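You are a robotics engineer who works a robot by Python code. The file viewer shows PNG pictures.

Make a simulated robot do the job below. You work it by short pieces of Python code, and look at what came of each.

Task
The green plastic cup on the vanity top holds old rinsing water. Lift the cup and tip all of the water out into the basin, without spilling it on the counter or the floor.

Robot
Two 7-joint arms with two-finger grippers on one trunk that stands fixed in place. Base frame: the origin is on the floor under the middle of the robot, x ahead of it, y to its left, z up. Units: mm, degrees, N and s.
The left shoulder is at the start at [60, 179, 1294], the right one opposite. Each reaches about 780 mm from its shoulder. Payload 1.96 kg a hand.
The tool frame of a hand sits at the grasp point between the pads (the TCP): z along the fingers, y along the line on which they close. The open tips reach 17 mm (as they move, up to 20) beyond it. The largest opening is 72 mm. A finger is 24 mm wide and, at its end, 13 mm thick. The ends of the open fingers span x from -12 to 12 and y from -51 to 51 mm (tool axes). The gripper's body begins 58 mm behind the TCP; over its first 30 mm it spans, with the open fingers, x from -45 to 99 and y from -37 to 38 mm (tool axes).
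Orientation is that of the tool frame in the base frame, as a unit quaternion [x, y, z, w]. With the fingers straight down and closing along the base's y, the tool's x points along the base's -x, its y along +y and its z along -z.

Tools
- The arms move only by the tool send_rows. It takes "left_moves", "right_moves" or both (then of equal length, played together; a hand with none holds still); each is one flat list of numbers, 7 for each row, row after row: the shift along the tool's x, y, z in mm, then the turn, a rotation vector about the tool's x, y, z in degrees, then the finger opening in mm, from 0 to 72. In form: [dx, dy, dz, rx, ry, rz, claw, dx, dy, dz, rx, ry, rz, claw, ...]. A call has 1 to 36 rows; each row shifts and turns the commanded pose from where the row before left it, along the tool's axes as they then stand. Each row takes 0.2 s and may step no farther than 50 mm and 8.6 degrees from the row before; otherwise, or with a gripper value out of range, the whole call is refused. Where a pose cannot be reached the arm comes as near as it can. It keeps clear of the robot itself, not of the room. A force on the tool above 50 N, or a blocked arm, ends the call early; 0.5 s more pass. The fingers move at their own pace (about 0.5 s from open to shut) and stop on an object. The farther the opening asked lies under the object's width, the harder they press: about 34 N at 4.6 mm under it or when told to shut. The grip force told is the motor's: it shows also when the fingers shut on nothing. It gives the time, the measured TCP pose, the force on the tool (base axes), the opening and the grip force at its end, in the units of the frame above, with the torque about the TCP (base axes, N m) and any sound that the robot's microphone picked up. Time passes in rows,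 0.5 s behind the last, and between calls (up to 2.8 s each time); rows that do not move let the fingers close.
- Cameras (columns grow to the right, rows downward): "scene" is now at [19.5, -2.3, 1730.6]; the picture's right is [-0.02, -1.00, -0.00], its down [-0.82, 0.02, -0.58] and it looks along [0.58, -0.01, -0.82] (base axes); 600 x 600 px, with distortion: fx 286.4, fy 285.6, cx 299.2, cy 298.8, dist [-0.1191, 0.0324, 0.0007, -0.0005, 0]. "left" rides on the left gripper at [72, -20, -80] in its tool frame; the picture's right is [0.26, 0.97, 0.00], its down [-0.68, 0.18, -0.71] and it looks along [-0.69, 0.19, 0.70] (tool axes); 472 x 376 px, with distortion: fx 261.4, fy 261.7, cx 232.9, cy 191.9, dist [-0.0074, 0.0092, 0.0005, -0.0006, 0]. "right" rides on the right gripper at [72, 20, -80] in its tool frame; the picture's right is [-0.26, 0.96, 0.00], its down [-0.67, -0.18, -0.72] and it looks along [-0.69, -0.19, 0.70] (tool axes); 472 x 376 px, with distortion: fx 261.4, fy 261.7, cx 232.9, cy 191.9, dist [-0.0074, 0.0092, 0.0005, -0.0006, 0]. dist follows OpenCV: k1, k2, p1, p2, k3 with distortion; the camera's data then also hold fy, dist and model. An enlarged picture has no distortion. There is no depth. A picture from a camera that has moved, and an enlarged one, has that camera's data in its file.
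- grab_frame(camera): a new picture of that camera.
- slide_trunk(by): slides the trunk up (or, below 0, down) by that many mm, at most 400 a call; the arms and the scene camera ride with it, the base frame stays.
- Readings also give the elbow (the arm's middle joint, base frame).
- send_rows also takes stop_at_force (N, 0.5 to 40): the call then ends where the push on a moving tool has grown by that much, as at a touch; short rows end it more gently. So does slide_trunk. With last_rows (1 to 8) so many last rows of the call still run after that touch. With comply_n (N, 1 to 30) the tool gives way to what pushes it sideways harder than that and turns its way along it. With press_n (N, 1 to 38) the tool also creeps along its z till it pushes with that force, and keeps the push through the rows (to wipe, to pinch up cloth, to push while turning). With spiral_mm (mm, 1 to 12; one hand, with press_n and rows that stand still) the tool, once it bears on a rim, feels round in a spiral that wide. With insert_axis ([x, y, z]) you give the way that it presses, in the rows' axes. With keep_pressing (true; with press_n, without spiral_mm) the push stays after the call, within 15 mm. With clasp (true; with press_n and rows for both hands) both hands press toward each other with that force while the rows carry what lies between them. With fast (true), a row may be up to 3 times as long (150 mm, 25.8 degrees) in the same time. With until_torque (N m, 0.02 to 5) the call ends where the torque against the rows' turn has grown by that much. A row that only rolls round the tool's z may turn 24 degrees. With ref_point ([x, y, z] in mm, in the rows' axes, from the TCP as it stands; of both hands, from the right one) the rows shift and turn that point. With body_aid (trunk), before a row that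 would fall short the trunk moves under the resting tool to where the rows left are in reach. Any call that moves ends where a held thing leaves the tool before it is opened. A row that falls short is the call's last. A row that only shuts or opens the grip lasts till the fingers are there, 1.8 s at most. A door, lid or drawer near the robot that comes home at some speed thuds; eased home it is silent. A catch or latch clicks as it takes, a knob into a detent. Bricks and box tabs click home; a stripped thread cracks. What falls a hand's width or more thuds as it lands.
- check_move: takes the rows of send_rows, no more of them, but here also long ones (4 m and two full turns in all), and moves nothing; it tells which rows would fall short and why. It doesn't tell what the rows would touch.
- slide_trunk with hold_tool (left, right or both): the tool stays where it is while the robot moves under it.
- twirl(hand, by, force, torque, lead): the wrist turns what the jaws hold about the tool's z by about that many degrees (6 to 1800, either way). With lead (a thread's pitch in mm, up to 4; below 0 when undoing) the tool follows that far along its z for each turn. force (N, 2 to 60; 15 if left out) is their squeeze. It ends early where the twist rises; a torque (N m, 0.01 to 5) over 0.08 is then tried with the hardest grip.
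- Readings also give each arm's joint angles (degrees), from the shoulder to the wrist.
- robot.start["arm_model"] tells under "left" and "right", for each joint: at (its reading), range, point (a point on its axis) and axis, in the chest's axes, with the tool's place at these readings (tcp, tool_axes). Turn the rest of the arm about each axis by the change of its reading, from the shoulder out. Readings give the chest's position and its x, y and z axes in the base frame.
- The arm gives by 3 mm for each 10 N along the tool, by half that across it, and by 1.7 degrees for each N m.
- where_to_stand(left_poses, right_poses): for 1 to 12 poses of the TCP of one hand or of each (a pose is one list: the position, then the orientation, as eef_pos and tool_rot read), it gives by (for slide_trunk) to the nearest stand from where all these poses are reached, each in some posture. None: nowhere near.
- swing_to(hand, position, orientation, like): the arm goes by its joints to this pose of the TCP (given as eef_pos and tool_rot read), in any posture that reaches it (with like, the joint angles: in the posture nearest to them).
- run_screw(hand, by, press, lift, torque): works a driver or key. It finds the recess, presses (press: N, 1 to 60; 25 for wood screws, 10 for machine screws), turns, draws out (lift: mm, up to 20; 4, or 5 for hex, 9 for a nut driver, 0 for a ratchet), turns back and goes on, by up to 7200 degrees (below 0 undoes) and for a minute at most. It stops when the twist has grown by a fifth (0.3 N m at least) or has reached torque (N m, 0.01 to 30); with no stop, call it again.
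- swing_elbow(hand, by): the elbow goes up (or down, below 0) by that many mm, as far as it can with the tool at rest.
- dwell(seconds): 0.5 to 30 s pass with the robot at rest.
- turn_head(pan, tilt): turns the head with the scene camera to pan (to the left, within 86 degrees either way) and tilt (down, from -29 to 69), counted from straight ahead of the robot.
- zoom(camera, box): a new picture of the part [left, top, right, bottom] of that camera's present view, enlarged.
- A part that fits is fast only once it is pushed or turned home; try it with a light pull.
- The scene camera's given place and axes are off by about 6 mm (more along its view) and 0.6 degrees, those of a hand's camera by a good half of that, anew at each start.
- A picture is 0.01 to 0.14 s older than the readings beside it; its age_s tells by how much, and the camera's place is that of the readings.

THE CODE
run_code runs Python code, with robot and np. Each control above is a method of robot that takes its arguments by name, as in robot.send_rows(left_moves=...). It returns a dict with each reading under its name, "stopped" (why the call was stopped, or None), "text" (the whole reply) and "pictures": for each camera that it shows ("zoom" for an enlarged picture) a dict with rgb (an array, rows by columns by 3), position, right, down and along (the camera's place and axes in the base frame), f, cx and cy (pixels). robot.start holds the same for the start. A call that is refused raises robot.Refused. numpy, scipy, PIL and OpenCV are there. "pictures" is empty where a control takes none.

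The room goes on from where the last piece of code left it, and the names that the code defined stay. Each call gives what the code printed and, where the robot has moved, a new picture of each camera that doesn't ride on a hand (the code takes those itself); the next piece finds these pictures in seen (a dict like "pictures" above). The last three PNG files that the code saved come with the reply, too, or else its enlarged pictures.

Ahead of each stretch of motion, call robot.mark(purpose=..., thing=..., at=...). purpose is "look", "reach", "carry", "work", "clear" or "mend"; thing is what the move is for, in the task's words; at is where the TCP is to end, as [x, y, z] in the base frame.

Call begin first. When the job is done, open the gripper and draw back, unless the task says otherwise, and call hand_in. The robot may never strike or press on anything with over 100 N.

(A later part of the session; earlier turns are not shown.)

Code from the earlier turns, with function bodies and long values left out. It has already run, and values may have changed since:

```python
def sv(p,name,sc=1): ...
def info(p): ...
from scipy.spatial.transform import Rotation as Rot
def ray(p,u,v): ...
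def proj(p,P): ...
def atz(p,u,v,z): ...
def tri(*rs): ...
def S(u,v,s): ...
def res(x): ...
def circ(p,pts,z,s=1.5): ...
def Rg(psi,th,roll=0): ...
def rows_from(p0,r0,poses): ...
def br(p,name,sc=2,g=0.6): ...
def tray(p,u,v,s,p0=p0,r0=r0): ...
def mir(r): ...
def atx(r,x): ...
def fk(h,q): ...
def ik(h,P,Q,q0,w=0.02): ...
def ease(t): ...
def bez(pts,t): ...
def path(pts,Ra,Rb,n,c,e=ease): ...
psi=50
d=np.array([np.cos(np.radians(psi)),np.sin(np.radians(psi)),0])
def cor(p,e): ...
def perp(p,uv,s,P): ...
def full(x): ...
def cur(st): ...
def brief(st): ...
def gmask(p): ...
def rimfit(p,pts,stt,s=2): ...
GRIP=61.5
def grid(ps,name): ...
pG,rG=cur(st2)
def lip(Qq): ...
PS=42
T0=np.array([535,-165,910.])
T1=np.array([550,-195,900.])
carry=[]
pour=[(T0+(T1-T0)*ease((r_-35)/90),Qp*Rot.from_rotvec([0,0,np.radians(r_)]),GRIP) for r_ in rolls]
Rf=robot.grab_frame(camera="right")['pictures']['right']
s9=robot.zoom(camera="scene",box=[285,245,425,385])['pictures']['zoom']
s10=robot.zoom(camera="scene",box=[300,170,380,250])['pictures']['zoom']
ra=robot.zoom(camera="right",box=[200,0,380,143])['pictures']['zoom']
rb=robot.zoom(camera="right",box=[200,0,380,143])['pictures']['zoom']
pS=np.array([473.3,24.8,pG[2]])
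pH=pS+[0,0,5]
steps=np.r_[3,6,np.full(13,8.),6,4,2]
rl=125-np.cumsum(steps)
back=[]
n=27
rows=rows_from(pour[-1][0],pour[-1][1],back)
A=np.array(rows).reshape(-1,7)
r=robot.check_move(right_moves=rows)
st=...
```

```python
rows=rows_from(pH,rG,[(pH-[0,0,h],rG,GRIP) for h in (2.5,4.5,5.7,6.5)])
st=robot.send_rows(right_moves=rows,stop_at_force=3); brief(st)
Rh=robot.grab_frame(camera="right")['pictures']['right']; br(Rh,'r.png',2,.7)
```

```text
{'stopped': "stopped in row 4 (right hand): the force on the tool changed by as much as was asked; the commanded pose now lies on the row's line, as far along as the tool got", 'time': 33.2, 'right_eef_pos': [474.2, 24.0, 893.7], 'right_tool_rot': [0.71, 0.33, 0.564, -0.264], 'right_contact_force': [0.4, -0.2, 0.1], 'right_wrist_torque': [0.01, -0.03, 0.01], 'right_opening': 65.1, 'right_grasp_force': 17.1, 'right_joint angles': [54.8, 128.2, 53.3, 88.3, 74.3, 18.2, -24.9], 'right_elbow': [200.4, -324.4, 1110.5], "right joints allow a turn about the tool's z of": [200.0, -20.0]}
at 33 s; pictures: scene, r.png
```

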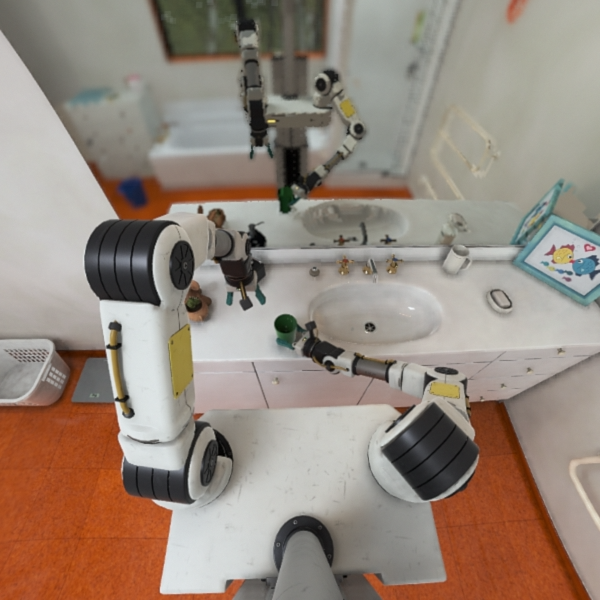

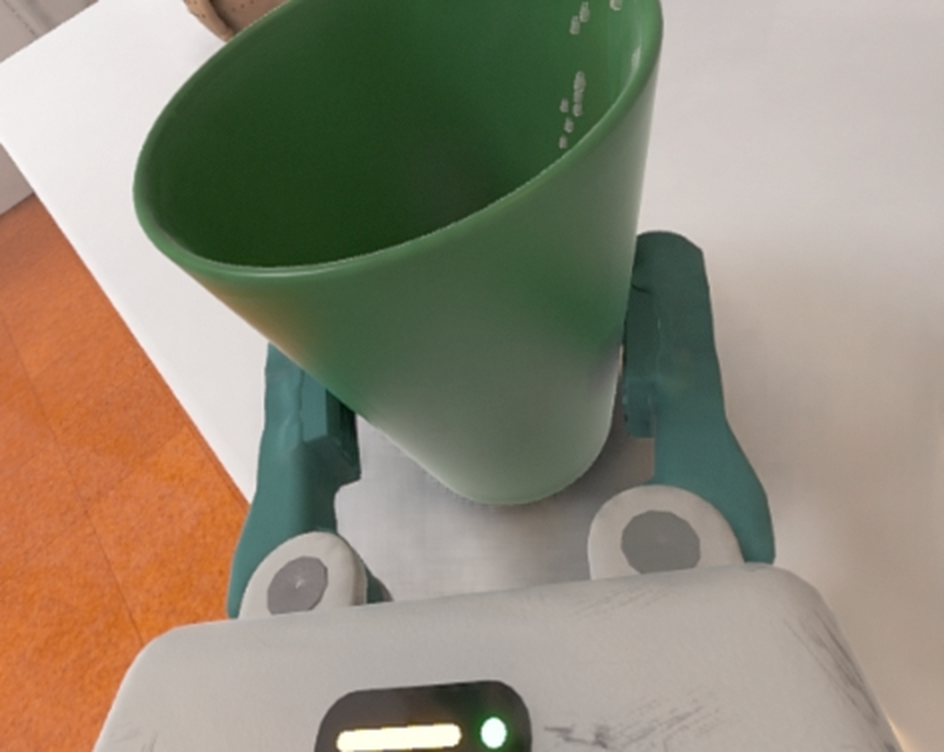

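```python
pn,rn=cur(st); pE=pn-110*d+[0,-15,70]
rows=[0,0,0,0,0,0,72]*2+rows_from(pn,rG,path([pn,pn-50*d,pn-95*d+[0,0,10],pE],rG,rG,10,72))
r=robot.check_move(right_moves=rows); print(r['text'])
if r['text'].startswith('every'):
    robot.mark(purpose="clear",thing="green plastic cup",at=pE.round().tolist())
    st=robot.send_rows(right_moves=rows); brief(st); print(st['text'].splitlines()[-2:])
    s12=robot.zoom(camera="scene",box=[256,300,316,360])['pictures']['zoom']; br(s12,'s3.png',1.5,.8)
    s13=robot.zoom(camera="scene",box=[265,215,465,415])['pictures']['zoom']; br(s13,'s8.png',2,1)
    Ri=robot.grab_frame(camera="right")['pictures']['right']; br(Ri,'r.png',2,.9)
```

```text
every row is in reach
{'stopped': None, 'time': 36.5, 'right_eef_pos': [404.2, -74.9, 963.8], 'right_tool_rot': [0.71, 0.329, 0.563, -0.264], 'right_contact_force': [0.0, 0.1, 0.7], 'right_wrist_torque': [0.01, -0.01, 0.0], 'right_opening': 72.4, 'right_grasp_force': 0.1, 'right_joint angles': [78.4, 106.7, 40.2, 116.9, 73.3, 20.4, -23.1], 'right_elbow': [133.1, -418.7, 1193.5], "right joints allow a turn about the tool's z of": [200.0, -270.0]}
['chest axes: [[1.0, 0.0, -0.0016], [0.0, 1.0, 0.0006], [0.0016, -0.0006, 1.0]]', 'head pan, tilt: [-1.4, 54.7]']
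at 36 s; pictures: scene, s3.png, s8.png, r.png
```

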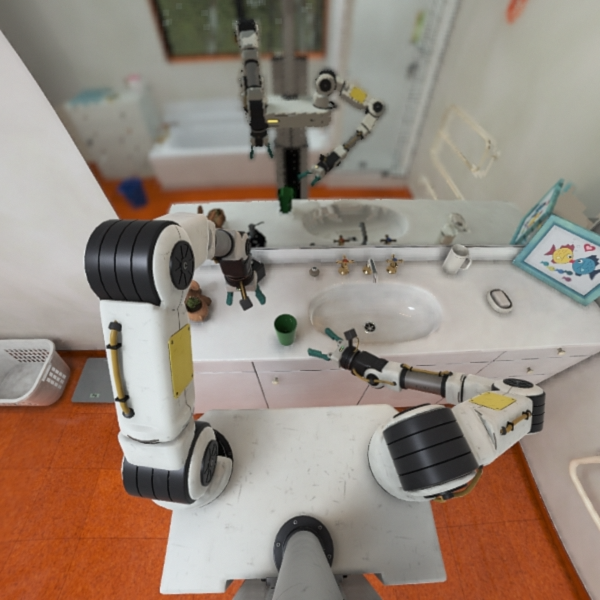

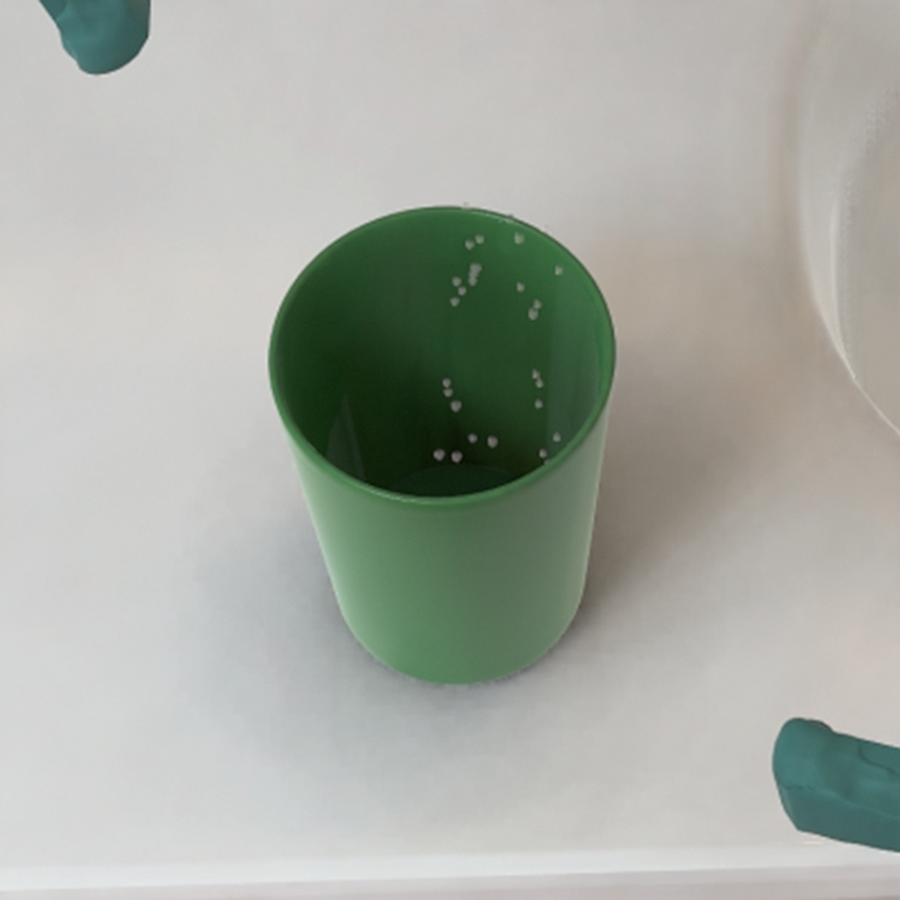

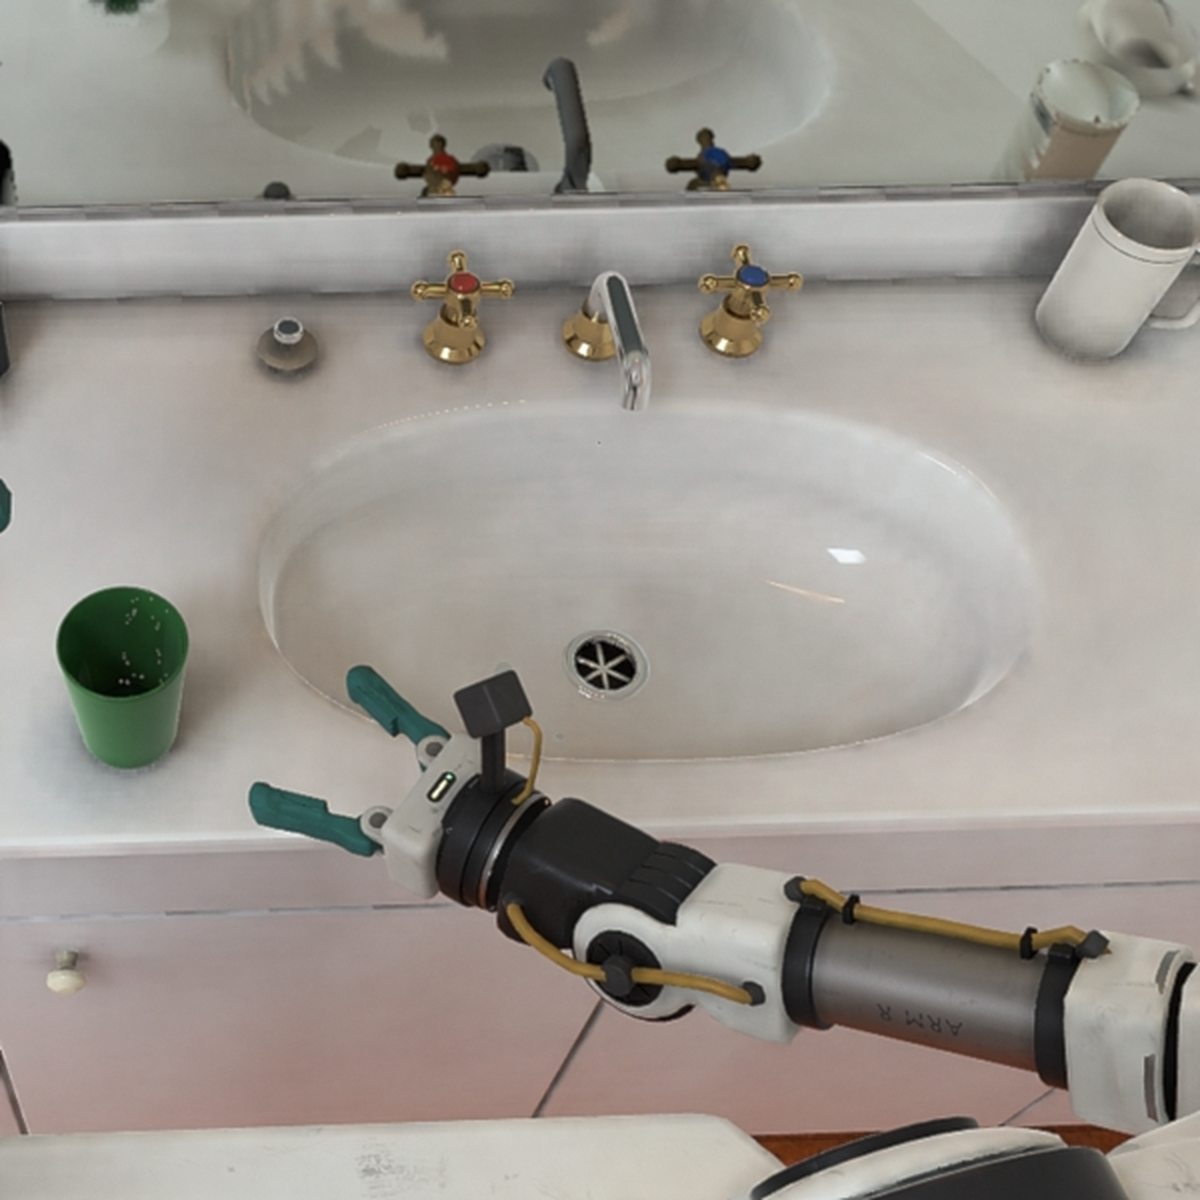

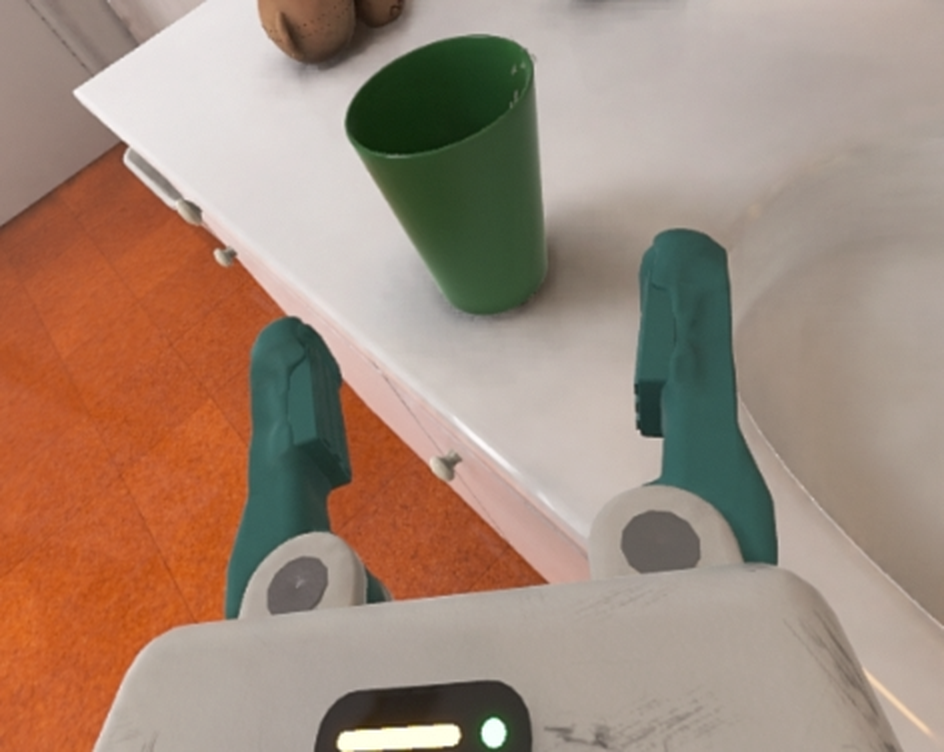

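Request:
hand_in()

```text
Handed in.
```

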